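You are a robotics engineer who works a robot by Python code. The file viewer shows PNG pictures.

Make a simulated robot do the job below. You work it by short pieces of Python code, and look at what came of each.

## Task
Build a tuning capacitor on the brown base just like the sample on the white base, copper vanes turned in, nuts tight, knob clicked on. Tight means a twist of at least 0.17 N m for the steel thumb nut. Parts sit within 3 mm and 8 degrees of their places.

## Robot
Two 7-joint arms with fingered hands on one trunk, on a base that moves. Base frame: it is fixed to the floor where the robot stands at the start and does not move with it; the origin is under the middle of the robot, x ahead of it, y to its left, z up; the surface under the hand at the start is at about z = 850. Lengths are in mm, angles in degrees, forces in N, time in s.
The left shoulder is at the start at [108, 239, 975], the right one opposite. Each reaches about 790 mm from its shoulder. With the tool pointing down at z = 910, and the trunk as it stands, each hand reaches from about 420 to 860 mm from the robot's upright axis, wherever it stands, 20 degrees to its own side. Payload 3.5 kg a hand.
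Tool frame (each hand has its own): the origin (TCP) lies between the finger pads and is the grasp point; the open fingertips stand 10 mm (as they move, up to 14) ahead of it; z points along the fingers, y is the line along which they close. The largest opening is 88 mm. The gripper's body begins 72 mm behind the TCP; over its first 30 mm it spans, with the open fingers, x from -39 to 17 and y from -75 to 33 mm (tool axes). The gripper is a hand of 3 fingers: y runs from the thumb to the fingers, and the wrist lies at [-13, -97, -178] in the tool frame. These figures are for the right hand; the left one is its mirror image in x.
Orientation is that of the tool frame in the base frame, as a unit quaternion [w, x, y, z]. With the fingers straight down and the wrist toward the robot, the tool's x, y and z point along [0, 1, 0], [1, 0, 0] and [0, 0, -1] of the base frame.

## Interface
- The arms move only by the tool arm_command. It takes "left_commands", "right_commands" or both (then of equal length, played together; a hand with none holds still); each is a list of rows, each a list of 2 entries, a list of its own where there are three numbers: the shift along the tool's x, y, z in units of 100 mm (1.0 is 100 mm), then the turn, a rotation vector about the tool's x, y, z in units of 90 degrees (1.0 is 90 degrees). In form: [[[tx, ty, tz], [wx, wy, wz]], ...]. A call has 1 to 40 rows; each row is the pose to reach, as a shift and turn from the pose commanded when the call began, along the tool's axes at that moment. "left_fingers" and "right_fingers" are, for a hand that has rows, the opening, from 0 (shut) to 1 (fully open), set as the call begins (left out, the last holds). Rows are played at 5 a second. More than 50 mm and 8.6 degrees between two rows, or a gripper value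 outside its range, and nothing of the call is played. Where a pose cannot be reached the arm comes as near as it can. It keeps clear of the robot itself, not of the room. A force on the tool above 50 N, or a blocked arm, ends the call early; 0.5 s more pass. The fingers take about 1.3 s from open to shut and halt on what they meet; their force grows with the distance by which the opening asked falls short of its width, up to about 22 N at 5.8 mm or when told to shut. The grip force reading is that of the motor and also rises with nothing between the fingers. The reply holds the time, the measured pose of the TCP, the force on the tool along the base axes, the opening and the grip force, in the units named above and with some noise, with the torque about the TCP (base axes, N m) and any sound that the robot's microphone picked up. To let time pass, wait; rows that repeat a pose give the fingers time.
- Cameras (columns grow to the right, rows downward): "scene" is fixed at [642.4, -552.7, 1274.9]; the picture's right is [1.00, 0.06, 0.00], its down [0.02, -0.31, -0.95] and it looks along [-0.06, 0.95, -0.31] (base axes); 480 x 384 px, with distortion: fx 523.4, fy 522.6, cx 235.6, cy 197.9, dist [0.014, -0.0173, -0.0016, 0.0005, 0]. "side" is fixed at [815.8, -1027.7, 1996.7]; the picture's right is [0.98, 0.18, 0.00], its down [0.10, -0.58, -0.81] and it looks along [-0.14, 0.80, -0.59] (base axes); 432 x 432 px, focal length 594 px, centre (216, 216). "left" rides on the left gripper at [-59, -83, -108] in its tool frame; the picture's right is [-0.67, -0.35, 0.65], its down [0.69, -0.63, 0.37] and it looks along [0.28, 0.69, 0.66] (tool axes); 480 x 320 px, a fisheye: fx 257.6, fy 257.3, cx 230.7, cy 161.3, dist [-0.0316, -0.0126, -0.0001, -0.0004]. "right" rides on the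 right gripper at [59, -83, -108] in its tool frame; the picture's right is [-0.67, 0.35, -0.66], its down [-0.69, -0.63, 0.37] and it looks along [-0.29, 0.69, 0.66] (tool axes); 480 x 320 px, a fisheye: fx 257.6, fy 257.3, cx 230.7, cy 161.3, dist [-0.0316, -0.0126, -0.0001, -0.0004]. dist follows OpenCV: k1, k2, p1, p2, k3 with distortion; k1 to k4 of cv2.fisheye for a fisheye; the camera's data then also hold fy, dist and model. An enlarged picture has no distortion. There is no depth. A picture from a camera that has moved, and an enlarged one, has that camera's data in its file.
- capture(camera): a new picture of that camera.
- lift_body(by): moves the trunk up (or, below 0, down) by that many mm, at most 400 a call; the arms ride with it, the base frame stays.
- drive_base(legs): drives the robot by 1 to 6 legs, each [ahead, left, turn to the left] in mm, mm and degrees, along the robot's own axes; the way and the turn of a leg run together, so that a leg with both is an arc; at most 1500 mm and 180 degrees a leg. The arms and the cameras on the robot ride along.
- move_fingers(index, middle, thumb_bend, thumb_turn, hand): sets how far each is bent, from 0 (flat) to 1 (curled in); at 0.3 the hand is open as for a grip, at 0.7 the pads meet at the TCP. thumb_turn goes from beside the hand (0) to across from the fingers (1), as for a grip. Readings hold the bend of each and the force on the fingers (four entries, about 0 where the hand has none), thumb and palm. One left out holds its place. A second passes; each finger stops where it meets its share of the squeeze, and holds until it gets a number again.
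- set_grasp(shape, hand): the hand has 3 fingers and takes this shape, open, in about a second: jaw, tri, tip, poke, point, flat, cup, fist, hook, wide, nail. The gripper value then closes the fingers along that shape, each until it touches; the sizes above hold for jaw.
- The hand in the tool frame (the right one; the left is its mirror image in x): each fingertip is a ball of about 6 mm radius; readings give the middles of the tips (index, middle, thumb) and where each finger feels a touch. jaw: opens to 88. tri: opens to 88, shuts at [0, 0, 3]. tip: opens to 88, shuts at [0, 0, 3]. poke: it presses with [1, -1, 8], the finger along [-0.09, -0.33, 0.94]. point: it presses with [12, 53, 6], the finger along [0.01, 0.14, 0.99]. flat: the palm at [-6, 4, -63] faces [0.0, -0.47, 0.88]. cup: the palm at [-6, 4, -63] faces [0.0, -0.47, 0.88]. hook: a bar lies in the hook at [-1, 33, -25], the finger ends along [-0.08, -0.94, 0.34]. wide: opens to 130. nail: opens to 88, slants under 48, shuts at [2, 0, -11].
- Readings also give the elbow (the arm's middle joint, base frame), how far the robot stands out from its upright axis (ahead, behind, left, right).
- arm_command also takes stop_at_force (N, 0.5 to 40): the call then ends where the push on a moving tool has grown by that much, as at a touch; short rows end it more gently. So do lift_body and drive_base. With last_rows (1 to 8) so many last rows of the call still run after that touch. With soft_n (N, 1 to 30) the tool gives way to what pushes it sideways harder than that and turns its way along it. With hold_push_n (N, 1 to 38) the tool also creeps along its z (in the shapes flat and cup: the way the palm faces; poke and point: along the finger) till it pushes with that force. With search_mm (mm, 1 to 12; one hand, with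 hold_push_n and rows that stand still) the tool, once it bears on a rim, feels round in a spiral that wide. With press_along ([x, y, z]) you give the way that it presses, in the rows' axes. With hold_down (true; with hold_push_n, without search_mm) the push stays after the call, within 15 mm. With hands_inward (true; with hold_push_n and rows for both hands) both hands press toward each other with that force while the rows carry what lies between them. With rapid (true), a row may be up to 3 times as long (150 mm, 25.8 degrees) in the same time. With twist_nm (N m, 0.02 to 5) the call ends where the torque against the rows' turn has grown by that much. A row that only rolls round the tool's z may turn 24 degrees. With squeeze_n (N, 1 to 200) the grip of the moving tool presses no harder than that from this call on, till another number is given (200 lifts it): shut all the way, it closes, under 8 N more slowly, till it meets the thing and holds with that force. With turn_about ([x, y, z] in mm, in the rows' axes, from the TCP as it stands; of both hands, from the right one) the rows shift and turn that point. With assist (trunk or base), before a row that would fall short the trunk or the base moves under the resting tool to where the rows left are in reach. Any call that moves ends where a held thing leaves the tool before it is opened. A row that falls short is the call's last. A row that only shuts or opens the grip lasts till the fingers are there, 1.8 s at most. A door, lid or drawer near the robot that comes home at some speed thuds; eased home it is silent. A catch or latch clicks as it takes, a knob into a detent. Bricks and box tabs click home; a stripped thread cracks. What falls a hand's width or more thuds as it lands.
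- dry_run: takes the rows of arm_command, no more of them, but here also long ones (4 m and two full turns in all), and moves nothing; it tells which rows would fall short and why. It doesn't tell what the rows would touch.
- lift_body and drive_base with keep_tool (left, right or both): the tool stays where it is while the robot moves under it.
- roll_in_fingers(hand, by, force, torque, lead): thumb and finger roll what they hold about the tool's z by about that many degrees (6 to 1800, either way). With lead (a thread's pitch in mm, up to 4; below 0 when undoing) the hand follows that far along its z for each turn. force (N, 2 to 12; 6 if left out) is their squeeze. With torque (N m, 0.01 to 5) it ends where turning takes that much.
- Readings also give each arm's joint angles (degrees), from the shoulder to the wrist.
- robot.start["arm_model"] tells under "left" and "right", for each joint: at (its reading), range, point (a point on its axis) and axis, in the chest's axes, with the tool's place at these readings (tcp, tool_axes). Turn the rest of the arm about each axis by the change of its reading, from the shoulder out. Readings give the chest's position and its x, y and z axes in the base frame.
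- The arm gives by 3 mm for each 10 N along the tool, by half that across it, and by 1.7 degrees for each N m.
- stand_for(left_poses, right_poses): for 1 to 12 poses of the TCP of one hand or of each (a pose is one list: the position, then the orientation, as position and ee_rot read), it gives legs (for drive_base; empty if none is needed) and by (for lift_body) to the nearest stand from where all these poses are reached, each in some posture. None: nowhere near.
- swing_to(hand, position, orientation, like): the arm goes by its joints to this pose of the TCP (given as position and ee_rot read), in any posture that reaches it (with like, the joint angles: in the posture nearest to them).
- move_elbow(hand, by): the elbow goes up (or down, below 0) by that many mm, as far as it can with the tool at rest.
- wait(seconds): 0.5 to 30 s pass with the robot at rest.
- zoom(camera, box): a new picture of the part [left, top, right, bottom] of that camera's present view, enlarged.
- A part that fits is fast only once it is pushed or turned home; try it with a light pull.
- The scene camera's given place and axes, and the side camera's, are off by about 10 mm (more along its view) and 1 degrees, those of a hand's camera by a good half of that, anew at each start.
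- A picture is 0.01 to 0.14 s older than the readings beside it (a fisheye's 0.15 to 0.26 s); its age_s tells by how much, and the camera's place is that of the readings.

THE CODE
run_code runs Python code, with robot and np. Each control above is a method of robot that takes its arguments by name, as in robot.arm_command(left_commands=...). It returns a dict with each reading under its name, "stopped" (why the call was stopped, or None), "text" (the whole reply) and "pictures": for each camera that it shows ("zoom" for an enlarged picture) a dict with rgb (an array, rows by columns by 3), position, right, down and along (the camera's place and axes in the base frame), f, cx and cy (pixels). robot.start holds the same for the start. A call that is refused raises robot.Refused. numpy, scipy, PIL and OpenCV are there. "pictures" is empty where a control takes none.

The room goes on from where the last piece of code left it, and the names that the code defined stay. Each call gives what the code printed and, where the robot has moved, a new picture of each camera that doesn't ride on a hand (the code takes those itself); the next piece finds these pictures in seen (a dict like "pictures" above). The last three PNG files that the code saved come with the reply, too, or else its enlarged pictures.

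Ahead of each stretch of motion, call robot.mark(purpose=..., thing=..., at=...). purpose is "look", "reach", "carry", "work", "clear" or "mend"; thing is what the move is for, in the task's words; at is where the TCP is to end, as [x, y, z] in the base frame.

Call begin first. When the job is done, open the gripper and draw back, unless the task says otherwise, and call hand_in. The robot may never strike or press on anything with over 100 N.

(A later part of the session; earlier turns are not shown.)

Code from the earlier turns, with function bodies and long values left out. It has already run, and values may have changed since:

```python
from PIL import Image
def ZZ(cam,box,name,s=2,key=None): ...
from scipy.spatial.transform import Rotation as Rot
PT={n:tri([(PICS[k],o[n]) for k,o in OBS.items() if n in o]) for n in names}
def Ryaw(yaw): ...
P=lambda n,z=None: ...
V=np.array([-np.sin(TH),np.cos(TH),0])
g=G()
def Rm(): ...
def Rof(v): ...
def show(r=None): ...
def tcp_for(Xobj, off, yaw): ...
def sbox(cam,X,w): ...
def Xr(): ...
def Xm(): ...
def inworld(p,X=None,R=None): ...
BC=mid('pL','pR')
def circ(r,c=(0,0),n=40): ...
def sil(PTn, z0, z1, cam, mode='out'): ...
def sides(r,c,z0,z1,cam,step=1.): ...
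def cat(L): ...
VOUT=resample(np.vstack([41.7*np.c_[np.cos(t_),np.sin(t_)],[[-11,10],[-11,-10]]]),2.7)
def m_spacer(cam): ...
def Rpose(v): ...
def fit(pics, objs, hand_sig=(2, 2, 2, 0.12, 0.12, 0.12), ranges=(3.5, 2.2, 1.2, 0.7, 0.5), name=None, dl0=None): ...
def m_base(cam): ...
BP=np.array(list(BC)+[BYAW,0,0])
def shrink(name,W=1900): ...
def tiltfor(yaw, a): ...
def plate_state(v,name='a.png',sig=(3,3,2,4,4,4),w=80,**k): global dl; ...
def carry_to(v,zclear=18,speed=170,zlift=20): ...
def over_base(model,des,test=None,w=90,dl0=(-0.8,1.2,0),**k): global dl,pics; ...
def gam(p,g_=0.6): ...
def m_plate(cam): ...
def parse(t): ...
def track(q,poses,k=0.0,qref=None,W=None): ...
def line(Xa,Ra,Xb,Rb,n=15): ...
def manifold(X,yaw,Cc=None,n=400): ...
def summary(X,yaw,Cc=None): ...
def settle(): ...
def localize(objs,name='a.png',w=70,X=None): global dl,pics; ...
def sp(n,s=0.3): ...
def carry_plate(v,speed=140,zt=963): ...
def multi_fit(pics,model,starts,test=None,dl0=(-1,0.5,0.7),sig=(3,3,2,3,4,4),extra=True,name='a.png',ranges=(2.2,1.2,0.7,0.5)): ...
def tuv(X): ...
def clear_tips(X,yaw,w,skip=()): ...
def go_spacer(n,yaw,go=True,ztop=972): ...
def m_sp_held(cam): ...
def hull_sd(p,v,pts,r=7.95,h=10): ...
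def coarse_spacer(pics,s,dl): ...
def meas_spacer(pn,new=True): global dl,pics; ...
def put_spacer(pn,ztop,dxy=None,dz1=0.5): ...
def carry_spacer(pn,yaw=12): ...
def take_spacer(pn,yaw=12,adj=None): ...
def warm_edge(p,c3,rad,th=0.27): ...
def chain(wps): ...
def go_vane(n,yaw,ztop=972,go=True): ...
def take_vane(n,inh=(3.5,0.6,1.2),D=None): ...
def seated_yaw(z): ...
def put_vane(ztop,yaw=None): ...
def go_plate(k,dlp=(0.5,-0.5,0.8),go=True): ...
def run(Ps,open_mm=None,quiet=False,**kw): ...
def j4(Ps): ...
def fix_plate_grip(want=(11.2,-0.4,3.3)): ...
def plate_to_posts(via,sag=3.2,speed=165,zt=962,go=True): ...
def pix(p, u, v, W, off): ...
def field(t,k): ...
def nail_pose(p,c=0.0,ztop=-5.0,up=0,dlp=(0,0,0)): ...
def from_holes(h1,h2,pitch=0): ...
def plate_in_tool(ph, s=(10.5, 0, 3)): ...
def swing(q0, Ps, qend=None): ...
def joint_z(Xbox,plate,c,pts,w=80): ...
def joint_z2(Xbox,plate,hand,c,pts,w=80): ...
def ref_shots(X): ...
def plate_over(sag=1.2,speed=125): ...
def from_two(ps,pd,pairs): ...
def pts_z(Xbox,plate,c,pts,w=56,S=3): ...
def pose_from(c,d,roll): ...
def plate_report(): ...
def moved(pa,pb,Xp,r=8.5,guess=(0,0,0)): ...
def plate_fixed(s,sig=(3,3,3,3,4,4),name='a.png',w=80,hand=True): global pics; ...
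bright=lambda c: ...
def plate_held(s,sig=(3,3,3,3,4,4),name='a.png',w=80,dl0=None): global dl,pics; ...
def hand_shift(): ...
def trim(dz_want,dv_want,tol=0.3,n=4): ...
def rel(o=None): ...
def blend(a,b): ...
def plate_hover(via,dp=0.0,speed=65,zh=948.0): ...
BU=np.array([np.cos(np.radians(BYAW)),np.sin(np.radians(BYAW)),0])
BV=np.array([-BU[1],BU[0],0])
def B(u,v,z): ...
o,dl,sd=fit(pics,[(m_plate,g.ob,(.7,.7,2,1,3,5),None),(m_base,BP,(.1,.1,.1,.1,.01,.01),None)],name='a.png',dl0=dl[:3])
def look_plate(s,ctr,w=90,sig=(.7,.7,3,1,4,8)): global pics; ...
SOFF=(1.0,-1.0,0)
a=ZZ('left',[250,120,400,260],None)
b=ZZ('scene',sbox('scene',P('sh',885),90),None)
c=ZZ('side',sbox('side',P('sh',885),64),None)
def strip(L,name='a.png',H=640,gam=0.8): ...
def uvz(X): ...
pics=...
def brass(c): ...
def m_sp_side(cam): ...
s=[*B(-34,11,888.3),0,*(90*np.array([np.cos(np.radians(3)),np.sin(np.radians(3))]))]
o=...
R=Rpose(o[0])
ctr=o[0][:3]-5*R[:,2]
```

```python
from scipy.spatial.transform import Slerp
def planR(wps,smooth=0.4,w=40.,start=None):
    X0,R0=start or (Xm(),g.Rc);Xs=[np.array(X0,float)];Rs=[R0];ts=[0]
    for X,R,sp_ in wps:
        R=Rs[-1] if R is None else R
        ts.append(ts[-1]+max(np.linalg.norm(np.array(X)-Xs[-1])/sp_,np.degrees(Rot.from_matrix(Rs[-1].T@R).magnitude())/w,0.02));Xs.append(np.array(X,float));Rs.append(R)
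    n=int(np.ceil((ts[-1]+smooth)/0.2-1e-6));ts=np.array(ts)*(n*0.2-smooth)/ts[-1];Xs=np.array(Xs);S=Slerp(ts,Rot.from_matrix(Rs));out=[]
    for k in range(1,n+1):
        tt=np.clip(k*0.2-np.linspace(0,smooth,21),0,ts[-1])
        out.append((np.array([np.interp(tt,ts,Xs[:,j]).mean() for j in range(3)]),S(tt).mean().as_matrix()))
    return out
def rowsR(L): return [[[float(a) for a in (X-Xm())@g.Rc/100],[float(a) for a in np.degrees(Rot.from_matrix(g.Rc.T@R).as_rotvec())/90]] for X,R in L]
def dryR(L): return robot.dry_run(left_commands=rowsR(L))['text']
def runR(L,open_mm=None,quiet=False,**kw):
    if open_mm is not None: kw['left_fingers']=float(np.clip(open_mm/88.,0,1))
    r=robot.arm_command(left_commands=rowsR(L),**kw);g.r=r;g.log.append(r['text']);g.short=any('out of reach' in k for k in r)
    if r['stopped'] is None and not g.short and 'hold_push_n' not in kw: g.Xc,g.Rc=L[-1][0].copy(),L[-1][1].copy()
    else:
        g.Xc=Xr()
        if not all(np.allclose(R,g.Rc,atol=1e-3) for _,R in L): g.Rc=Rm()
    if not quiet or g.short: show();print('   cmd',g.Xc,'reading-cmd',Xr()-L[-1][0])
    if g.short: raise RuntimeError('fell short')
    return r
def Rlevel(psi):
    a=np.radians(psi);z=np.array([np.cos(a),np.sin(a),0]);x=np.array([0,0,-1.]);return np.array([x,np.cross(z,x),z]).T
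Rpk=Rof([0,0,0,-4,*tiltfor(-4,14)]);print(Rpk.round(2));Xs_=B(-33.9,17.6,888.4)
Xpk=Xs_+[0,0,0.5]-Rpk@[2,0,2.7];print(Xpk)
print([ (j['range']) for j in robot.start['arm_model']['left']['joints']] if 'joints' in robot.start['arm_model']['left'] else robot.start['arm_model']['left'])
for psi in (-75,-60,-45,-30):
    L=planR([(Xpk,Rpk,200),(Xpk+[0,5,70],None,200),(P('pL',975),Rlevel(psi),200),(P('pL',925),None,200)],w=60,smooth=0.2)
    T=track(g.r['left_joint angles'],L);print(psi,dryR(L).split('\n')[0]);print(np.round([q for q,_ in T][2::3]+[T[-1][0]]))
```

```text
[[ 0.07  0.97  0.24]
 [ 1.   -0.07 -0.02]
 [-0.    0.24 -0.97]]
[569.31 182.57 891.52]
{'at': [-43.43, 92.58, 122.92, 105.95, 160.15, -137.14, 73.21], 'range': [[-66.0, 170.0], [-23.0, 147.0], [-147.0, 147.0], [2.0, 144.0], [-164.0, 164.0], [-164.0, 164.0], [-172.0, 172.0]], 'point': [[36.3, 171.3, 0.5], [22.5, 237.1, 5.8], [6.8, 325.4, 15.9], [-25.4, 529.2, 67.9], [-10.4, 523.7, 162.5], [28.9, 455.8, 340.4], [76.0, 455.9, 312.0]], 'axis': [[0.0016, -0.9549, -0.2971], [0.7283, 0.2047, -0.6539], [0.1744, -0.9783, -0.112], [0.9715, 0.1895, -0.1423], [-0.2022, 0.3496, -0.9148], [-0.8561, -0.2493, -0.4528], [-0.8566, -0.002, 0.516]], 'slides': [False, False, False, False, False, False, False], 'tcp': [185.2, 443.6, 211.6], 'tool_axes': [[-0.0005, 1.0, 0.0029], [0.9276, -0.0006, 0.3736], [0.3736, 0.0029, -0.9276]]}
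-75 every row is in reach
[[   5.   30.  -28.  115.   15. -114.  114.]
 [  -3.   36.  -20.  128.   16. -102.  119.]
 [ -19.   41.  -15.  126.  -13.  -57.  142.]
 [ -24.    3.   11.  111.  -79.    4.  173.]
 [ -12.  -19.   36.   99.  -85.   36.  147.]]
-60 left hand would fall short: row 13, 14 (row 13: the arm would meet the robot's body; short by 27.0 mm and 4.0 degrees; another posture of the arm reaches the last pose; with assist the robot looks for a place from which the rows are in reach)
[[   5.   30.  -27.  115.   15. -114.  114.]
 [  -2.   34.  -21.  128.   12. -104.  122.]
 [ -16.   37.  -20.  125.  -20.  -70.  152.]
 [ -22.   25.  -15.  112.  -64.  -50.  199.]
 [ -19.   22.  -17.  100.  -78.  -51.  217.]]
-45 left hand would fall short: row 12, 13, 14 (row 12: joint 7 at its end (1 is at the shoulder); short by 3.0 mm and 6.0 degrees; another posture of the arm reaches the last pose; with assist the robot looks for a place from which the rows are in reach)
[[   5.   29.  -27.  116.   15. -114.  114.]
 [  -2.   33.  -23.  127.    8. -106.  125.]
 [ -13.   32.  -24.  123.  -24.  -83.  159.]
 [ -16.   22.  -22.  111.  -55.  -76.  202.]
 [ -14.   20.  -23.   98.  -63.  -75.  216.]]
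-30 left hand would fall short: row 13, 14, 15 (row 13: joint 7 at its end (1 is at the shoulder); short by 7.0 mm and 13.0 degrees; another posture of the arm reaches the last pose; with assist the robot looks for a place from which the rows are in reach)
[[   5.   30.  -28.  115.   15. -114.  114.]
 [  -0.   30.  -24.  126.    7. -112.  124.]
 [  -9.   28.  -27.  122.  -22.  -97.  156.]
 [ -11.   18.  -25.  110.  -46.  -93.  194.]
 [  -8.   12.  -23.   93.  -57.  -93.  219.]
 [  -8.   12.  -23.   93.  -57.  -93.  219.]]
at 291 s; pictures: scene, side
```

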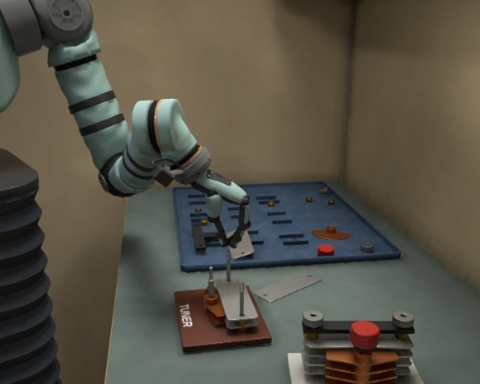

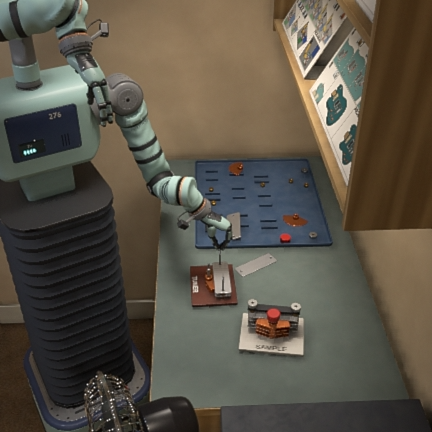

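```python
spot=np.array([700,430,869.5])
Rset=Rot.from_euler('x',-62,degrees=True).as_matrix()@Ryaw(0);print(Rset.round(2))
L=planR([(Xpk,Rpk,200),(Xpk+[0,5,70],None,200),(spot+[0,0,50],Rset,200),(spot,None,200)],w=60,smooth=0.2)
T=track(g.r['left_joint angles'],L);print(dryR(L).split('\n')[0]);print(np.round([q for q,_ in T][2::3]+[T[-1][0]]),'elbow',T[-1][1][3],T[-1][1][3]@V)
tg=Xpk-np.array([-1.2,1.0,1.0])
L=planR([(tg+[3,3,62],Rpk,70),(tg+[0,0,18],None,60),(tg,None,25)],smooth=0.4);L+=L[-1:]*1
robot.mark(purpose='mend',thing='spacer',at=list(tg))
r=runR(L,open_mm=28,squeeze_n=10)
pics=[inworld(ZZ('left',[205,150,325,270],None)),ZZ('scene',sbox('scene',B(-33,20,895),50),None),ZZ('side',sbox('side',B(-33,20,895),40),None),inworld(ZZ('left',[200,100,480,320],None))]
o,dl,sd=fit(pics,[(m_sp_side,g.sp,(.5,.5,.3,.01,2,3),None),(m_base,BP,(.1,.1,.1,.1,.01,.01),None)],name='a.png',dl0=[-1.2,1,1],ranges=(2.5,1.8,1.2,.7,.5));shrink('a.png')
ctr=o[0][:3]-5*Rpose(o[0])[:,2];print(dl[:3],'in tool',(ctr-g.Xc-dl[:3])@g.Rc,g.fitinfo)
```

```text
[[ 0.    1.    0.  ]
 [ 0.47  0.   -0.88]
 [-0.88  0.   -0.47]]
every row is in reach
[[   5.   29.  -27.  116.   15. -114.  114.]
 [ -10.   46.  -13.  128.   23.  -92.  114.]
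 [ -35.   58.    3.  112.   12.  -24.  114.]
 [ -30.   57.   -3.   78.    6.   27.  109.]
 [ -27.   55.   -5.   73.    4.   30.  108.]] elbow [ 400.37  666.49 1131.69] 564.9653616127077
t 294.0 X [570.0, 182.5, 891.0] yaw -4.18 tilt [ -0.91 -13.86] F [0.4, -0.5, 0.5] w 25.5 gf 0.1 stop None
   tips [[-5.4, 19.3, 4.1], [9.6, 20.1, 3.0], [0.5, -19.5, 2.8]] ff [0.1, 0.4, 0.0, 0.0, 0.0, 0.0] q [   5.   30.  -29.  113.   14. -111.  115.] el v,z 394 1023 {'left_touch': [None, [7.1, 18.2, 9.8], None], "left joints allow a turn about the tool's z of": [110.0, -60.0]}
   cmd [570.51 181.57 890.52] reading-cmd [-0.51  0.93  0.48]
[-1.87  2.24  2.21] in tool [1.14 1.03 4.46] [('left', 0, 42, 51), ('left', 1, 35, 37), ('scene', 0, 24, 33), ('scene', 1, 53, 67), ('side', 0, 28, 34), ('side', 1, 132, 145), ('left', 0, 35, 54), ('left', 1, 99, 112)]
at 294 s; pictures: scene, side, a.png
```

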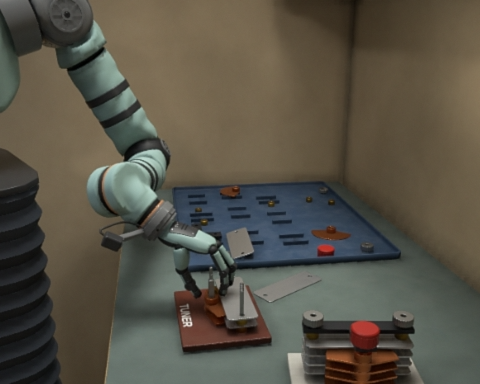

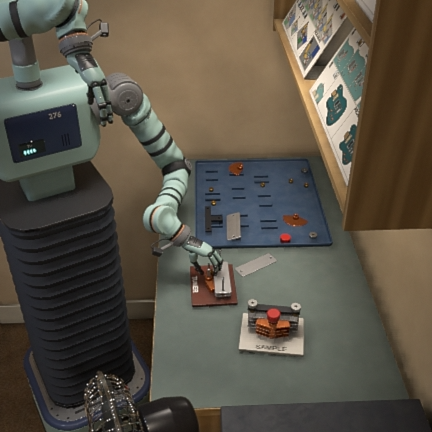

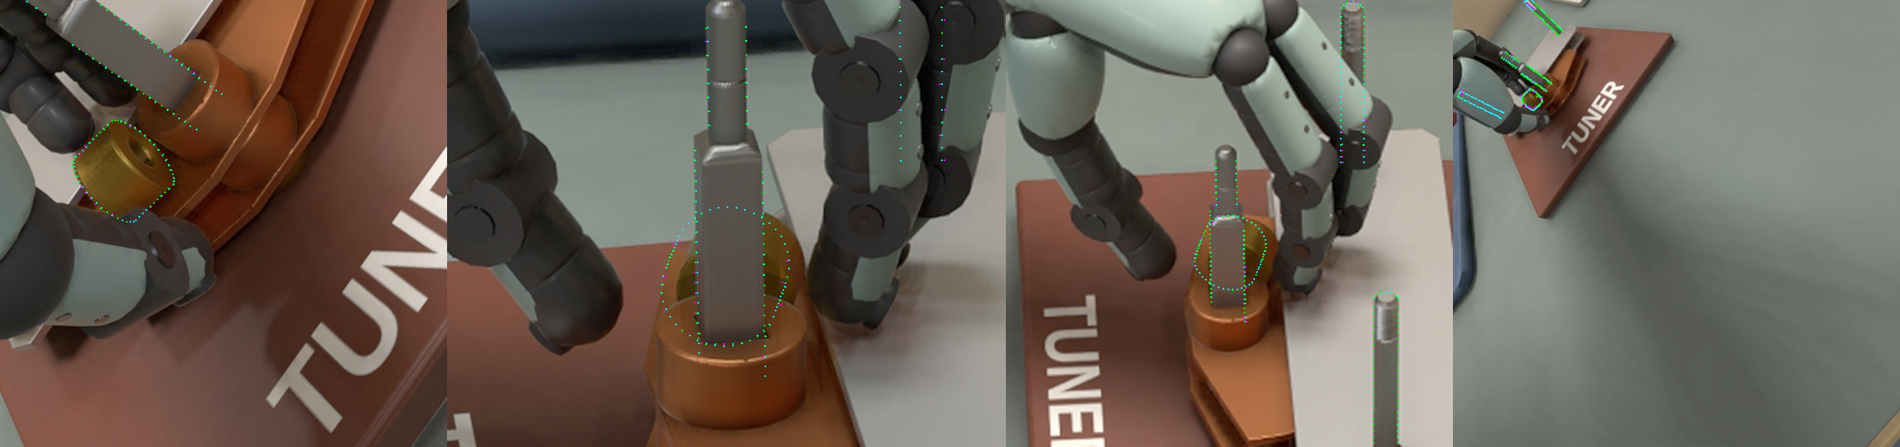

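```python
X=Xm()+g.Rc@np.array([-0.6,1.8,1.0])
robot.mark(purpose='mend',thing='spacer',at=list(X))
r=runR([(X,g.Rc)]*6,open_mm=0,squeeze_n=7.9)
L=[inworld(ZZ('left',[205,150,325,270],None)),ZZ('scene',sbox('scene',B(-33,20,895),50),None),ZZ('side',sbox('side',B(-33,20,895),40),None)];strip(L)
```

```text
t 296.0 X [571.4, 182.9, 891.2] yaw -4.10 tilt [ -0.82 -13.78] F [1.7, 3.1, 0.4] w 11.3 gf 7.8 stop None
   tips [[-4.7, 9.0, 3.2], [9.2, 11.9, 2.5], [-1.5, -10.6, 1.5]] ff [5.8, 3.6, 0.0, 0.0, 6.6, 0.0] q [   5.   30.  -29.  112.   14. -111.  115.] el v,z 393 1023 {'left_mean force': [1.25, 1.31, 0.93], 'left_touch': [[-6.4, 8.3, 2.7], [8.0, 9.0, 3.0], [2.4, -8.8, 4.8]], 'right_mean force': [0.15, -0.06, -0.08], "left joints allow a turn about the tool's z of": [100.0, -60.0]}
   cmd [572.46 180.84 889.98] reading-cmd [-1.06  2.06  1.22]
at 296 s; pictures: scene, side, a.png
```

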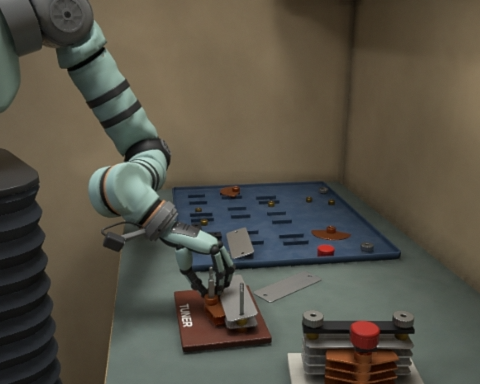

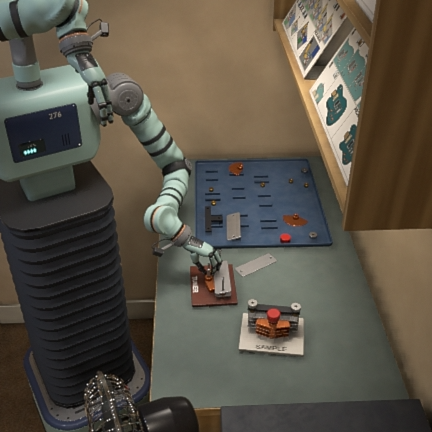

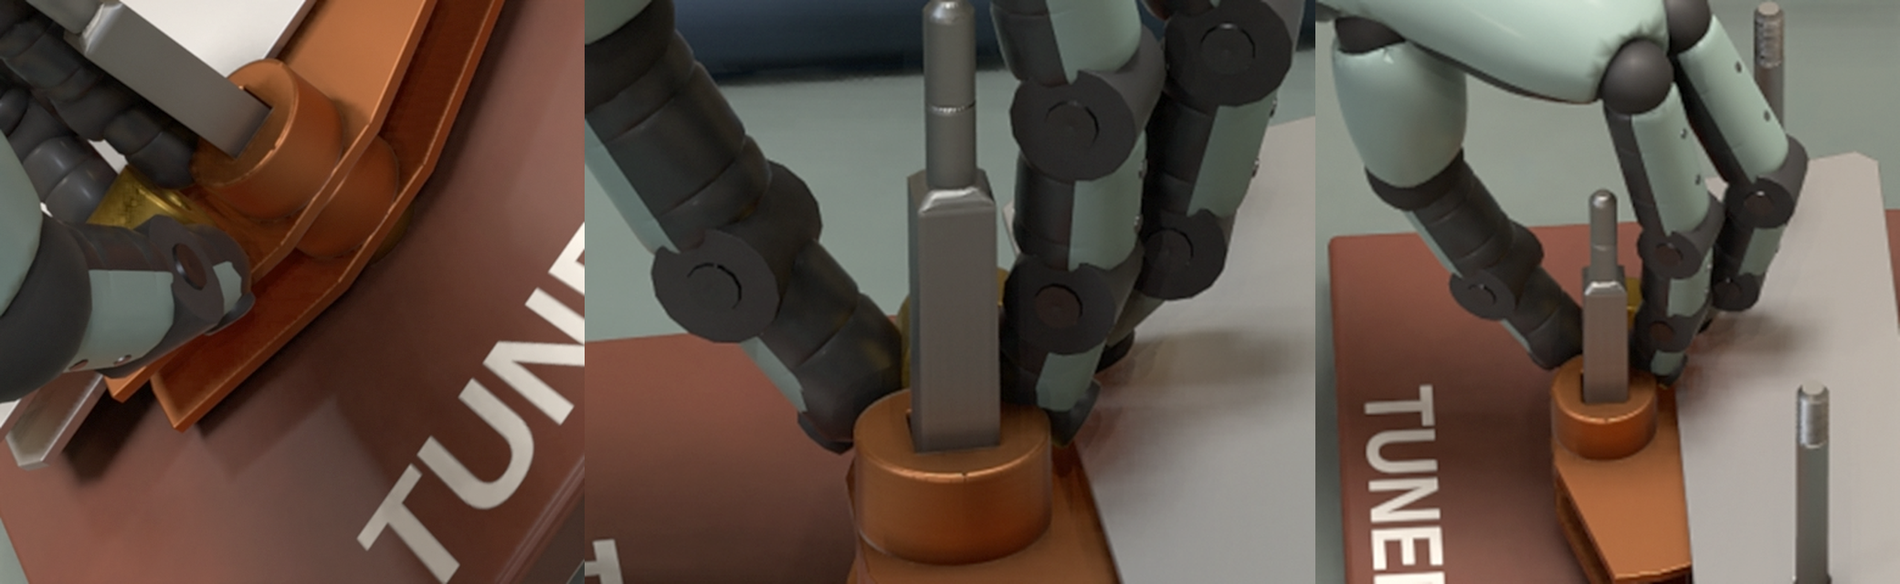

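```python
X=Xm()
L=planR([(X+BV*3+[0,0,1.5],None,12),(X+BV*6+[0,0,20],None,22)],smooth=0.3);L+=L[-1:]
robot.mark(purpose='mend',thing='spacer',at=list(L[-1][0]))
r=runR(L)
L=[inworld(ZZ('left',[205,150,325,270],None)),ZZ('scene',sbox('scene',B(-33,22,903),50),None),ZZ('side',sbox('side',B(-33,22,903),40),None)];strip(L)
```

```text
t 298.0 X [569.3, 188.9, 910.2] yaw -4.19 tilt [ -0.75 -13.71] F [1.0, 0.4, 0.8] w 10.3 gf 5.1 stop None
   tips [[-5.7, 4.8, 3.5], [10.4, 12.1, 2.9], [-0.6, -10.3, 2.2]] ff [1.1, 4.1, 0.0, 0.0, 3.3, 0.1] q [   4.   30.  -27.  117.   15. -114.  113.] el v,z 396 1022 {'left_touch': [[-1.4, 6.2, 2.9], [8.9, 8.6, 2.5], [1.0, -4.7, 2.1]], "left joints allow a turn about the tool's z of": [100.0, -60.0]}
   cmd [571.   186.66 909.98] reading-cmd [-1.7   2.24  0.22]
at 298 s; pictures: scene, side, a.png
```

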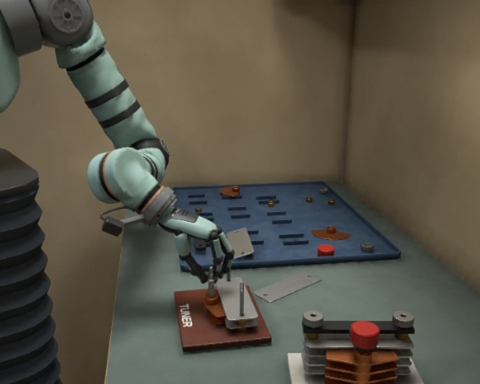

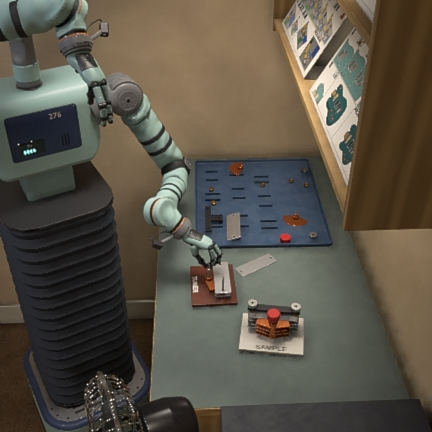

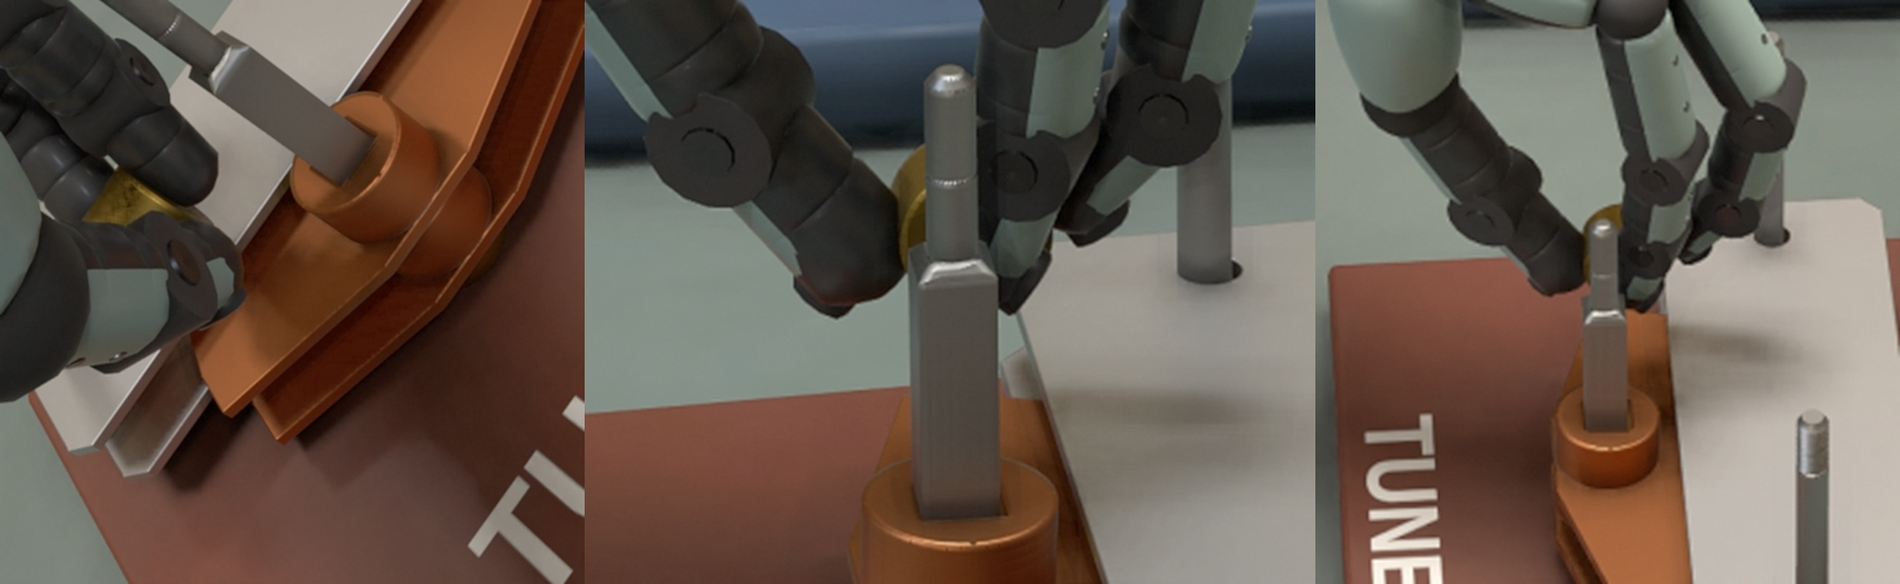

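```python
Rset=Rot.from_euler('x',-55,degrees=True).as_matrix()@Ryaw(26)
cin=np.array([4.9,0.9,2.6]);spot=np.array([700,430,855.9+8.7+1.0])
Xset=spot-Rset@cin;print(Xset,'axis',Rset@[.9,-.44,0],'wrist',Xset+Rset@[13,-97,-178])
Rmid=Slerp([0,1],Rot.from_matrix([g.Rc,Rset]))(0.55).as_matrix()
L=planR([(B(-46,34,910),None,50),(B(-46,85,908),None,80),([630,345,900],Rmid,100),(Xset+[0,-4,22],Rset,100),(Xset+[0,0,8],None,40)],smooth=0.5,w=45);L+=L[-1:]
t=dryR(L);T=track(g.r['left_joint angles'],L);print(len(L),t.split('\n')[0]);print(np.round([q for q,_ in T][2::4]+[T[-1][0]]));print('joint points z',np.round(T[-1][1]))
assert t.startswith('every row') and max(q[3] for q,_ in T)<140
robot.mark(purpose='mend',thing='spacer',at=list(Xset))
r=runR(L)
pics=[inworld(ZZ('left',[205,150,325,270],None)),ZZ('scene',sbox('scene',spot+[0,0,8],44),None),ZZ('side',sbox('side',spot+[0,0,8],36),None)];strip(pics)
```

```text
[701.34 429.38 871.02] axis [-0.79  0.35 -0.5 ] wrist [608.46 557.5  998.38]
23 every row is in reach
[[   2.   30.  -28.  118.   14. -114.  114.]
 [  -8.   37.  -25.  126.   14. -109.  117.]
 [ -21.   51.  -11.  124.   21.  -78.  123.]
 [ -32.   59.    0.  112.   29.  -42.  122.]
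 [ -33.   71.   -7.   93.   43.   -6.  116.]
 [ -31.   72.  -12.   89.   43.   -1.  116.]
 [ -31.   72.  -12.   89.   43.   -1.  116.]]
joint points z [[ 222.  397. 1289.]
 [ 267.  447. 1292.]
 [ 314.  521. 1271.]
 [ 439.  680. 1204.]
 [ 503.  657. 1136.]
 [ 609.  557. 1007.]
 [ 639.  530.  969.]]
t 302.7 X [702.1, 430.2, 881.0] yaw 15.60 tilt [-54.27   4.98] F [-0.2, 1.0, -0.9] w 10.5 gf 3.2 stop None
   tips [[-5.7, 4.8, 3.5], [10.4, 12.1, 2.9], [1.6, -11.0, 2.2]] ff [0.0, 2.2, 0.1, 0.0, 2.2, 0.0] q [-32.  72. -10.  90.  44.  -2. 115.] el v,z 572 1209 {'left_touch': [None, [8.5, 8.7, 3.1], [2.7, -5.9, 1.6]], "left joints allow a turn about the tool's z of": [90.0, -20.0]}
   cmd [701.34 429.38 879.02] reading-cmd [0.76 0.82 1.98]
at 303 s; pictures: scene, side, a.png
```

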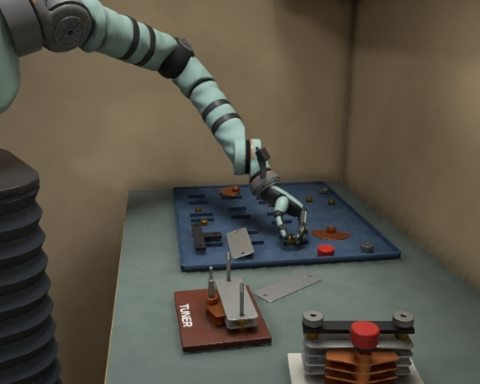

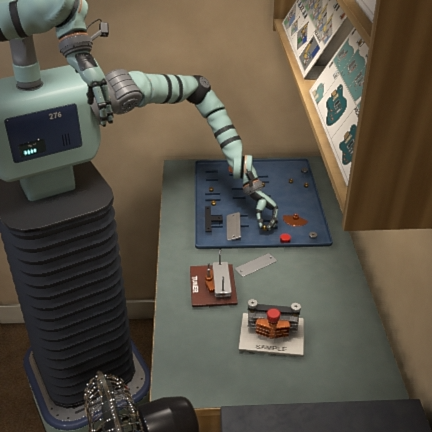

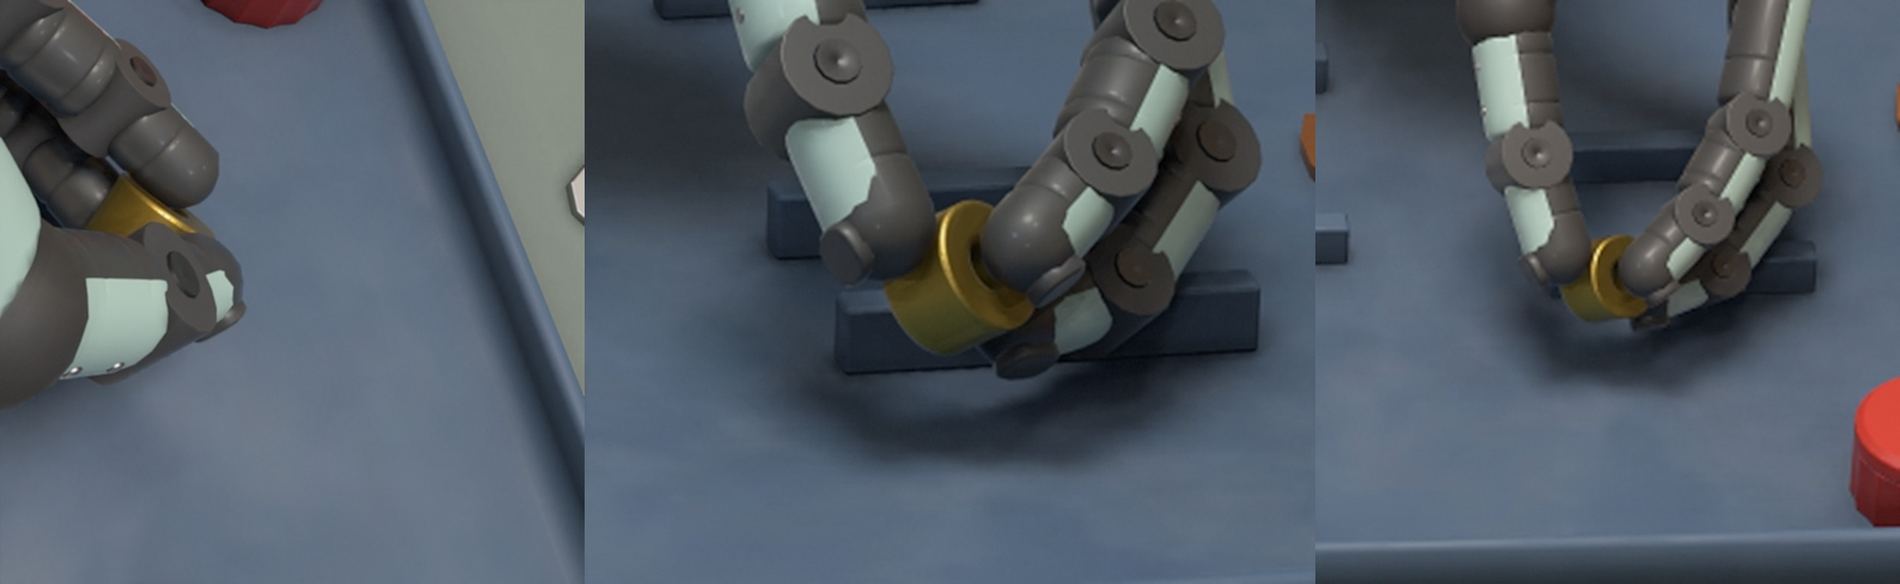

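```python
Rset=Rot.from_euler('x',-52,degrees=True).as_matrix()@Ryaw(-14)
spot=np.array([702,428,855.9+9.2+1.0]);Xset=spot-Rset@cin-[0.7,0.8,1.8];print(Xset,'axis',Rset@[.9,-.44,0],'wrist',Xset+Rset@[13,-97,-178])
L=planR([(Xset+[0,0,6],Rset,30),(Xset,None,15)],smooth=0.3,w=35);L+=L[-1:]
t=dryR(L);T=track(g.r['left_joint angles'],L);print(len(L),t.split('\n')[0]);print(np.round([q for q,_ in T][2::3]+[T[-1][0]]))
assert t.startswith('every row')
robot.mark(purpose='mend',thing='spacer',at=list(Xset))
r=runR(L)
pics=[inworld(ZZ('left',[205,150,325,270],None)),ZZ('scene',sbox('scene',spot+[0,0,8],44),None),ZZ('side',sbox('side',spot+[0,0,8],36),None)];strip(pics)
```

```text
[699.24 426.46 869.48] axis [-0.21  0.6  -0.77] wrist [608.27 588.93 950.63]
11 every row is in reach
[[-31.  67.  -9.  86.  33.   8. 104.]
 [-29.  62.  -9.  79.  20.  24.  90.]
 [-27.  60. -10.  75.  15.  30.  85.]
 [-26.  60. -10.  75.  15.  31.  85.]]
t 304.9 X [699.4, 427.5, 871.0] yaw -8.97 tilt [-51.66  -2.18] F [-0.8, -0.8, -0.3] w 9.3 gf 3.7 stop None
   tips [[-5.7, 4.8, 3.5], [9.1, 11.0, 2.8], [0.6, -13.0, 2.0]] ff [0.0, 2.0, 0.1, 0.0, 1.9, 0.0] q [-28.  61. -10.  76.  16.  30.  84.] el v,z 566 1156 {'left_touch': [None, [7.3, 6.9, 2.7], [2.6, -7.5, 1.6]], "left joints allow a turn about the tool's z of": [60.0, -160.0]}
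   cmd [699.24 426.46 869.48] reading-cmd [0.16 1.04 1.52]
at 305 s; pictures: scene, side, a.png
```

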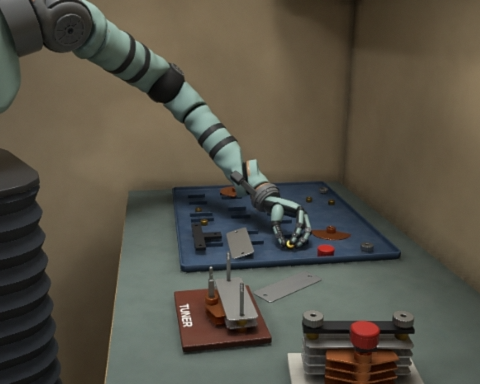

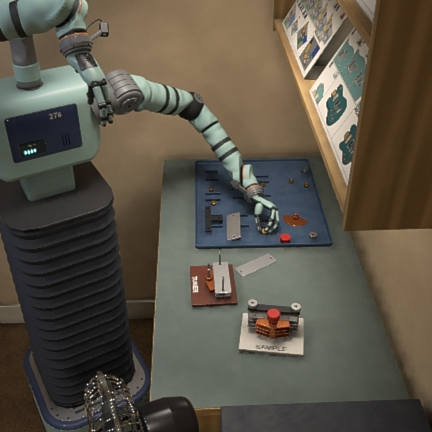

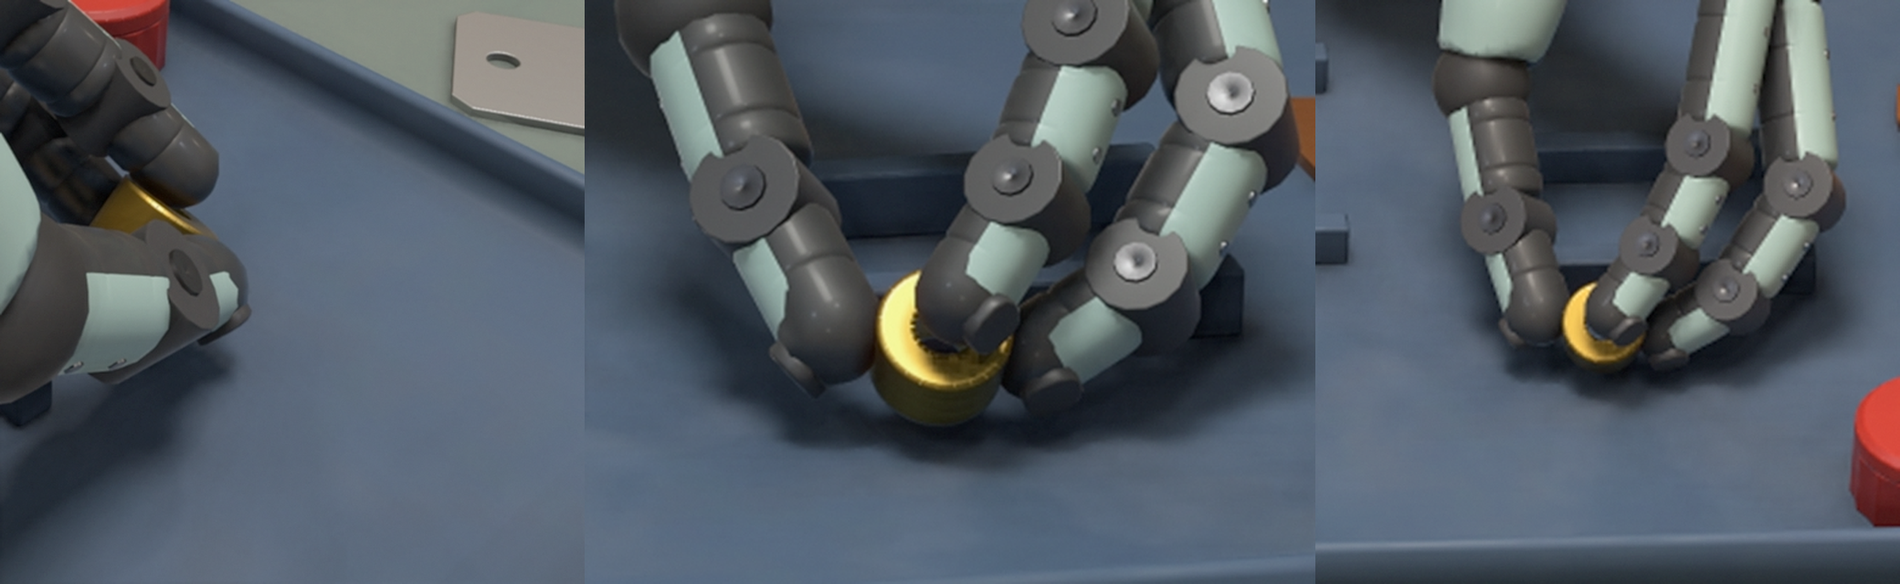

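```python
robot.mark(purpose='mend',thing='spacer',at=list(Xm()))
r=runR([(Xm(),g.Rc)],open_mm=28)
PT['S6']=np.array([702,426,865.9]) if isinstance(PT['S6'],np.ndarray) else [702,426,865.9]
pics=[inworld(ZZ('left',[205,150,325,270],None)),ZZ('scene',sbox('scene',spot,50),None),ZZ('side',sbox('side',spot,40),None)]
o,_,sd=fit(pics[1:],[(m_spacer,[702,426,865.9,0,0,0],(5,5,.1,.01,.1,.1),None)],name='a.png',ranges=(6,4,2.5,1.2,.7,.5));print(o[0],g.fitinfo)
```

```text
t 306.3 X [700.6, 428.4, 870.6] yaw -8.82 tilt [-51.66  -2.24] F [0.8, 0.4, 0.2] w 26.3 gf 0.1 stop None
   tips [[-5.3, 19.1, 3.6], [9.6, 18.9, 3.1], [-0.6, -21.1, 2.5]] ff [0.1, 0.0, 0.1, 0.0, 0.0, 0.1] q [-27.  61. -10.  76.  16.  30.  84.] el v,z 566 1154 {'left_mean force': [-0.08, -0.12, -0.05], 'right_mean force': [-0.04, -0.2, 0.05], "left joints allow a turn about the tool's z of": [60.0, -160.0]}
   cmd [699.24 426.46 869.48] reading-cmd [1.36 1.94 1.12]
[699.93 432.24 865.91  -0.     0.02  -0.  ] [('scene', 0, 43, 58), ('side', 0, 58, 58)]
at 306 s; pictures: scene, side, a.png
```

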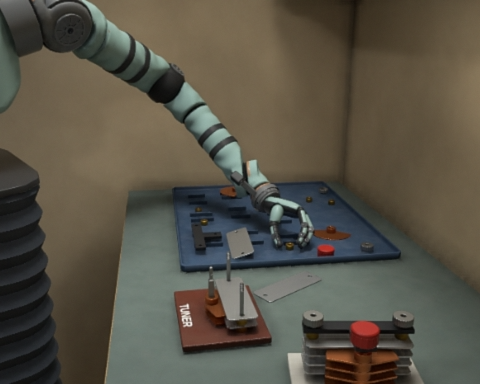

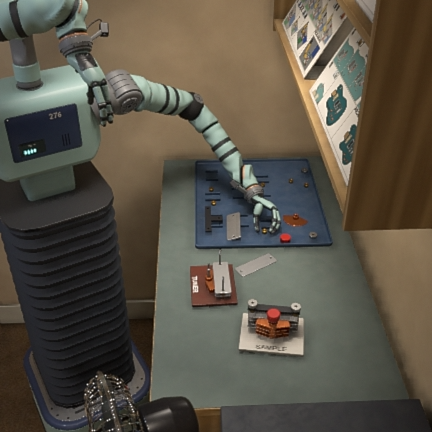

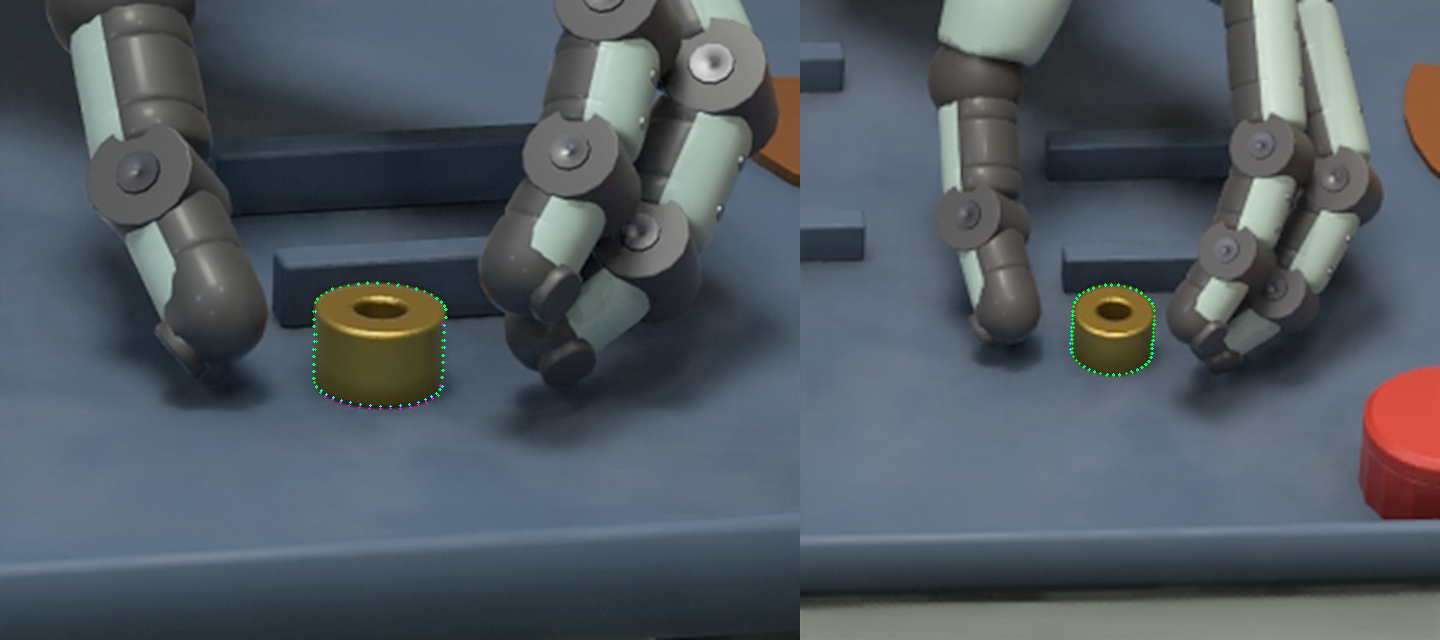

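```python
import re
PT['S6']=np.array([699.93,432.24,865.9])
def fld(t,k):
    m=re.search(r'^'+k+r': (.*)$',t,re.M);return m.group(1) if m else None
for t in g.log:
    w=float(fld(t,'left_width'))
    if 5<w<19 and float(fld(t,'left_finger_force'))>1: print(fld(t,'time_s'),fld(t,'left_position'),'w',w,'gf',fld(t,'left_finger_force'),'Fz',eval(fld(t,'left_force'))[2],fld(t,'left_finger forces')[:-5],fld(t,'left_fingertips'),'T',fld(t,'left_touch'))
```

```text
14.5 [606.0, 375.1, 867.1] w 8.0 gf 6.8 Fz 0.4 [3.0, 2.6, 0.0, 0.1, 6.2, [[-4.5, 9.7, 3.0], [9.1, 8.7, 3.5], [-0.9, -13.0, 1.4]] T [[-5.1, 4.9, 3.6], [7.6, 4.8, 3.8], [-0.7, -7.6, 3.1]]
17.1 [596.5, 227.5, 951.1] w 7.6 gf 7.3 Fz 0.0 [3.9, 3.4, 0.1, 0.1, 6.8, [[-4.5, 9.7, 3.0], [10.1, 7.9, 3.1], [0.1, -13.0, 2.2]] T [[-3.7, 5.0, 3.2], [7.8, 4.6, 2.8], [-0.4, -7.2, 2.5]]
21.2 [596.1, 224.4, 877.6] w 7.6 gf 6.7 Fz -0.6 [3.9, 3.7, 0.0, 0.0, 7.1, [[-5.1, 8.2, 2.7], [10.1, 7.9, 3.1], [0.1, -13.0, 2.2]] T [[-3.3, 5.3, 3.0], [8.1, 4.8, 2.6], [1.1, -7.7, 3.4]]
26.5 [568.0, 375.4, 864.4] w 7.4 gf 5.4 Fz 0.5 [1.1, 0.7, 0.1, 0.1, 2.0, [[-5.7, 8.4, 3.8], [8.7, 10.6, 3.7], [0.1, -13.8, 3.1]] T [[-1.9, 5.4, 3.8], [6.4, 5.2, 4.3], [-1.1, -9.4, 4.8]]
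29.7 [623.1, 120.4, 949.1] w 6.7 gf 7.2 Fz 0.4 [2.3, 5.5, 0.0, 0.0, 7.4, [[-4.5, 7.7, 3.4], [10.2, 10.2, 4.3], [0.5, -11.3, 2.5]] T [[-2.6, 4.0, 3.0], [8.0, 6.3, 4.7], [0.8, -7.0, 2.9]]
34.2 [621.2, 118.1, 875.4] w 6.0 gf 7.0 Fz 1.0 [2.3, 6.4, 0.0, 0.1, 6.9, [[-4.5, 7.7, 3.4], [9.4, 9.6, 3.6], [0.5, -11.3, 2.5]] T [[-1.9, 4.0, 3.4], [8.1, 6.7, 3.7], [0.8, -7.3, 3.2]]
42.9 [801.0, 622.4, 866.5] w 11.4 gf 9.5 Fz -0.2 [4.8, 6.4, 0.0, 0.1, 8.9, [[-5.0, 10.9, 3.1], [9.0, 13.0, 3.4], [-0.2, -12.2, 3.5]] T [[-2.6, 7.4, 3.2], [6.3, 10.3, 4.6], [1.3, -9.0, 3.4]]
47.0 [572.7, 162.4, 952.6] w 10.4 gf 14.1 Fz -0.6 [5.6, 8.0, 0.0, 0.0, 13.2, [[-5.6, 9.2, 2.9], [10.2, 12.3, 3.7], [0.0, -12.4, 1.5]] T [[-3.1, 6.8, 3.1], [7.6, 10.3, 4.1], [1.5, -8.1, 2.8]]
51.0 [574.8, 160.5, 880.2] w 10.0 gf 14.0 Fz -0.8 [4.9, 10.0, 0.1, 0.0, 11.8, [[-6.1, 8.0, 2.6], [8.5, 13.1, 4.2], [0.0, -12.4, 1.5]] T [[-2.6, 6.2, 2.8], [7.7, 10.4, 4.1], [1.1, -7.9, 3.2]]
126.0 [655.9, 523.7, 866.4] w 9.9 gf 6.9 Fz 0.8 [3.9, 4.0, 0.0, 0.0, 6.5, [[-5.5, 11.6, 3.3], [8.7, 11.3, 2.5], [-0.5, -8.2, 2.3]] T [[-3.6, 7.6, 2.7], [6.6, 9.4, 3.8], [0.5, -4.6, 2.7]]
129.2 [596.4, 223.7, 949.4] w 7.9 gf 7.0 Fz 0.2 [3.2, 5.0, 0.0, 0.1, 5.9, [[-4.9, 9.7, 2.4], [8.3, 11.9, 3.7], [-1.0, -9.4, 3.2]] T [[-2.2, 6.8, 3.4], [7.4, 9.1, 3.8], [1.5, -5.2, 2.4]]
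132.9 [594.2, 223.4, 888.3] w 7.8 gf 6.9 Fz 0.3 [2.5, 5.4, 0.0, 0.0, 6.1, [[-4.9, 9.7, 2.4], [8.9, 12.1, 2.8], [-1.0, -9.4, 3.2]] T [[-1.7, 6.6, 3.5], [7.4, 8.8, 3.1], [0.4, -4.6, 2.4]]
144.9 [621.8, 118.1, 950.4] w 7.5 gf 9.5 Fz 0.3 [5.0, 8.4, 0.0, 0.0, 8.3, [[-5.4, 5.6, 2.0], [8.4, 11.5, 3.9], [-0.4, -9.7, 1.9]] T [[-2.6, 3.9, 3.5], [6.7, 8.0, 3.3], [1.2, -5.8, 1.6]]
148.6 [622.9, 116.8, 884.4] w 7.7 gf 10.7 Fz 0.5 [3.0, 8.7, 0.1, 0.0, 8.3, [[-5.4, 5.6, 2.0], [8.6, 11.5, 3.4], [-0.8, -10.7, 1.6]] T [[-2.2, 3.1, 1.3], [7.8, 8.1, 2.8], [1.6, -5.9, 1.4]]
157.6 [689.8, 813.2, 868.3] w 10.2 gf 10.1 Fz -0.4 [5.8, 4.4, 0.1, 0.0, 9.4, [[-6.0, 10.3, 4.3], [9.4, 11.7, 3.8], [0.2, -13.7, 2.7]] T [[-2.8, 7.7, 4.3], [6.4, 8.0, 3.8], [0.7, -9.8, 3.2]]
163.5 [574.2, 162.2, 954.0] w 10.7 gf 14.7 Fz -0.1 [8.6, 7.8, 0.0, 0.0, 13.1, [[-6.0, 10.9, 3.0], [9.4, 10.8, 2.4], [-0.6, -12.8, 2.3]] T [[-3.9, 7.3, 3.4], [6.4, 9.4, 2.9], [-0.1, -10.0, 2.3]]
167.4 [574.8, 163.1, 892.1] w 11.5 gf 14.3 Fz -0.8 [8.6, 8.2, 0.0, 0.0, 12.9, [[-5.4, 9.9, 3.3], [9.4, 10.8, 2.4], [-0.6, -12.8, 2.3]] T [[-2.8, 7.6, 2.8], [6.7, 7.8, 3.2], [0.2, -10.6, 1.6]]
287.5 [643.9, 580.8, 867.3] w 10.0 gf 7.3 Fz 0.5 [3.7, 2.1, 0.0, 0.0, 5.8, [[-5.8, 10.9, 3.5], [9.7, 11.2, 3.1], [-1.3, -9.9, 2.1]] T [[-3.3, 7.7, 3.1], [7.1, 6.6, 2.7], [-1.0, -5.9, 2.2]]
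296.0 [571.4, 182.9, 891.2] w 11.3 gf 7.8 Fz 0.4 [5.8, 3.6, 0.0, 0.0, 6.6, [[-4.7, 9.0, 3.2], [9.2, 11.9, 2.5], [-1.5, -10.6, 1.5]] T [[-6.4, 8.3, 2.7], [8.0, 9.0, 3.0], [2.4, -8.8, 4.8]]
298.0 [569.3, 188.9, 910.2] w 10.3 gf 5.1 Fz 0.8 [1.1, 4.1, 0.0, 0.0, 3.3, [[-5.7, 4.8, 3.5], [10.4, 12.1, 2.9], [-0.6, -10.3, 2.2]] T [[-1.4, 6.2, 2.9], [8.9, 8.6, 2.5], [1.0, -4.7, 2.1]]
302.7 [702.1, 430.2, 881.0] w 10.5 gf 3.2 Fz -0.9 [0.0, 2.2, 0.1, 0.0, 2.2, [[-5.7, 4.8, 3.5], [10.4, 12.1, 2.9], [1.6, -11.0, 2.2]] T [-, [8.5, 8.7, 3.1], [2.7, -5.9, 1.6]]
304.9 [699.4, 427.5, 871.0] w 9.3 gf 3.7 Fz -0.3 [0.0, 2.0, 0.1, 0.0, 1.9, [[-5.7, 4.8, 3.5], [9.1, 11.0, 2.8], [0.6, -13.0, 2.0]] T [-, [7.3, 6.9, 2.7], [2.6, -7.5, 1.6]]
at 306 s; pictures: none, as the robot has not moved
```

```python
tg=tcp_for(P('S6',870.5),SOFF,12)-np.array([0.6,0.8,0])
Rv=Ryaw(12);Rmid=Slerp([0,1],Rot.from_matrix([g.Rc,Rv]))(0.5).as_matrix()
L=planR([((Xm()+tg)/2+[0,0,5],Rmid,60),(tg,Rv,60)],smooth=0.3,w=42);L+=L[-1:]
t=dryR(L);print(len(L),t.split('\n')[0]);assert t.startswith('every row')
robot.mark(purpose='reach',thing='spacer',at=list(tg))
r=runR(L,squeeze_n=10)
o=localize([sp('S6',0.5)],w=50);g.it=(o[0][:3]-g.Xc-dl[:3])@g.Rc;print('in tool',g.it)
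```

```text
10 every row is in reach
t 308.5 X [701.1, 430.3, 872.5] yaw 11.77 tilt [0.31 0.19] F [0.4, -0.2, -0.3] w 26.6 gf 0.0 stop None
   tips [[-4.8, 19.7, 4.3], [9.8, 20.8, 2.7], [-0.6, -21.1, 2.5]] ff [0.0, 0.1, 0.0, 0.0, 0.1, 0.1] q [-18.  63.  -6. 104.  41. -78. 109.] el v,z 534 1155 {"left joints allow a turn about the tool's z of": [60.0, -130.0]}
   cmd [700.52 430.67 870.5 ] reading-cmd [ 0.58 -0.37  2.  ]
hand [ 1.76  0.68  2.11 -0.   -0.   -0.  ] sd [0.77 0.67 1.1 ] reading [ 0.58 -0.37  2.  ] 
thing [699.99 432.43 865.9    0.     0.     0.  ] [('left', 0, 27, 29), ('scene', 0, 23, 43), ('side', 0, 34, 44)]
in tool [ 1.53 -2.01  6.7 ]
at 308 s; pictures: scene, side, a.png
```

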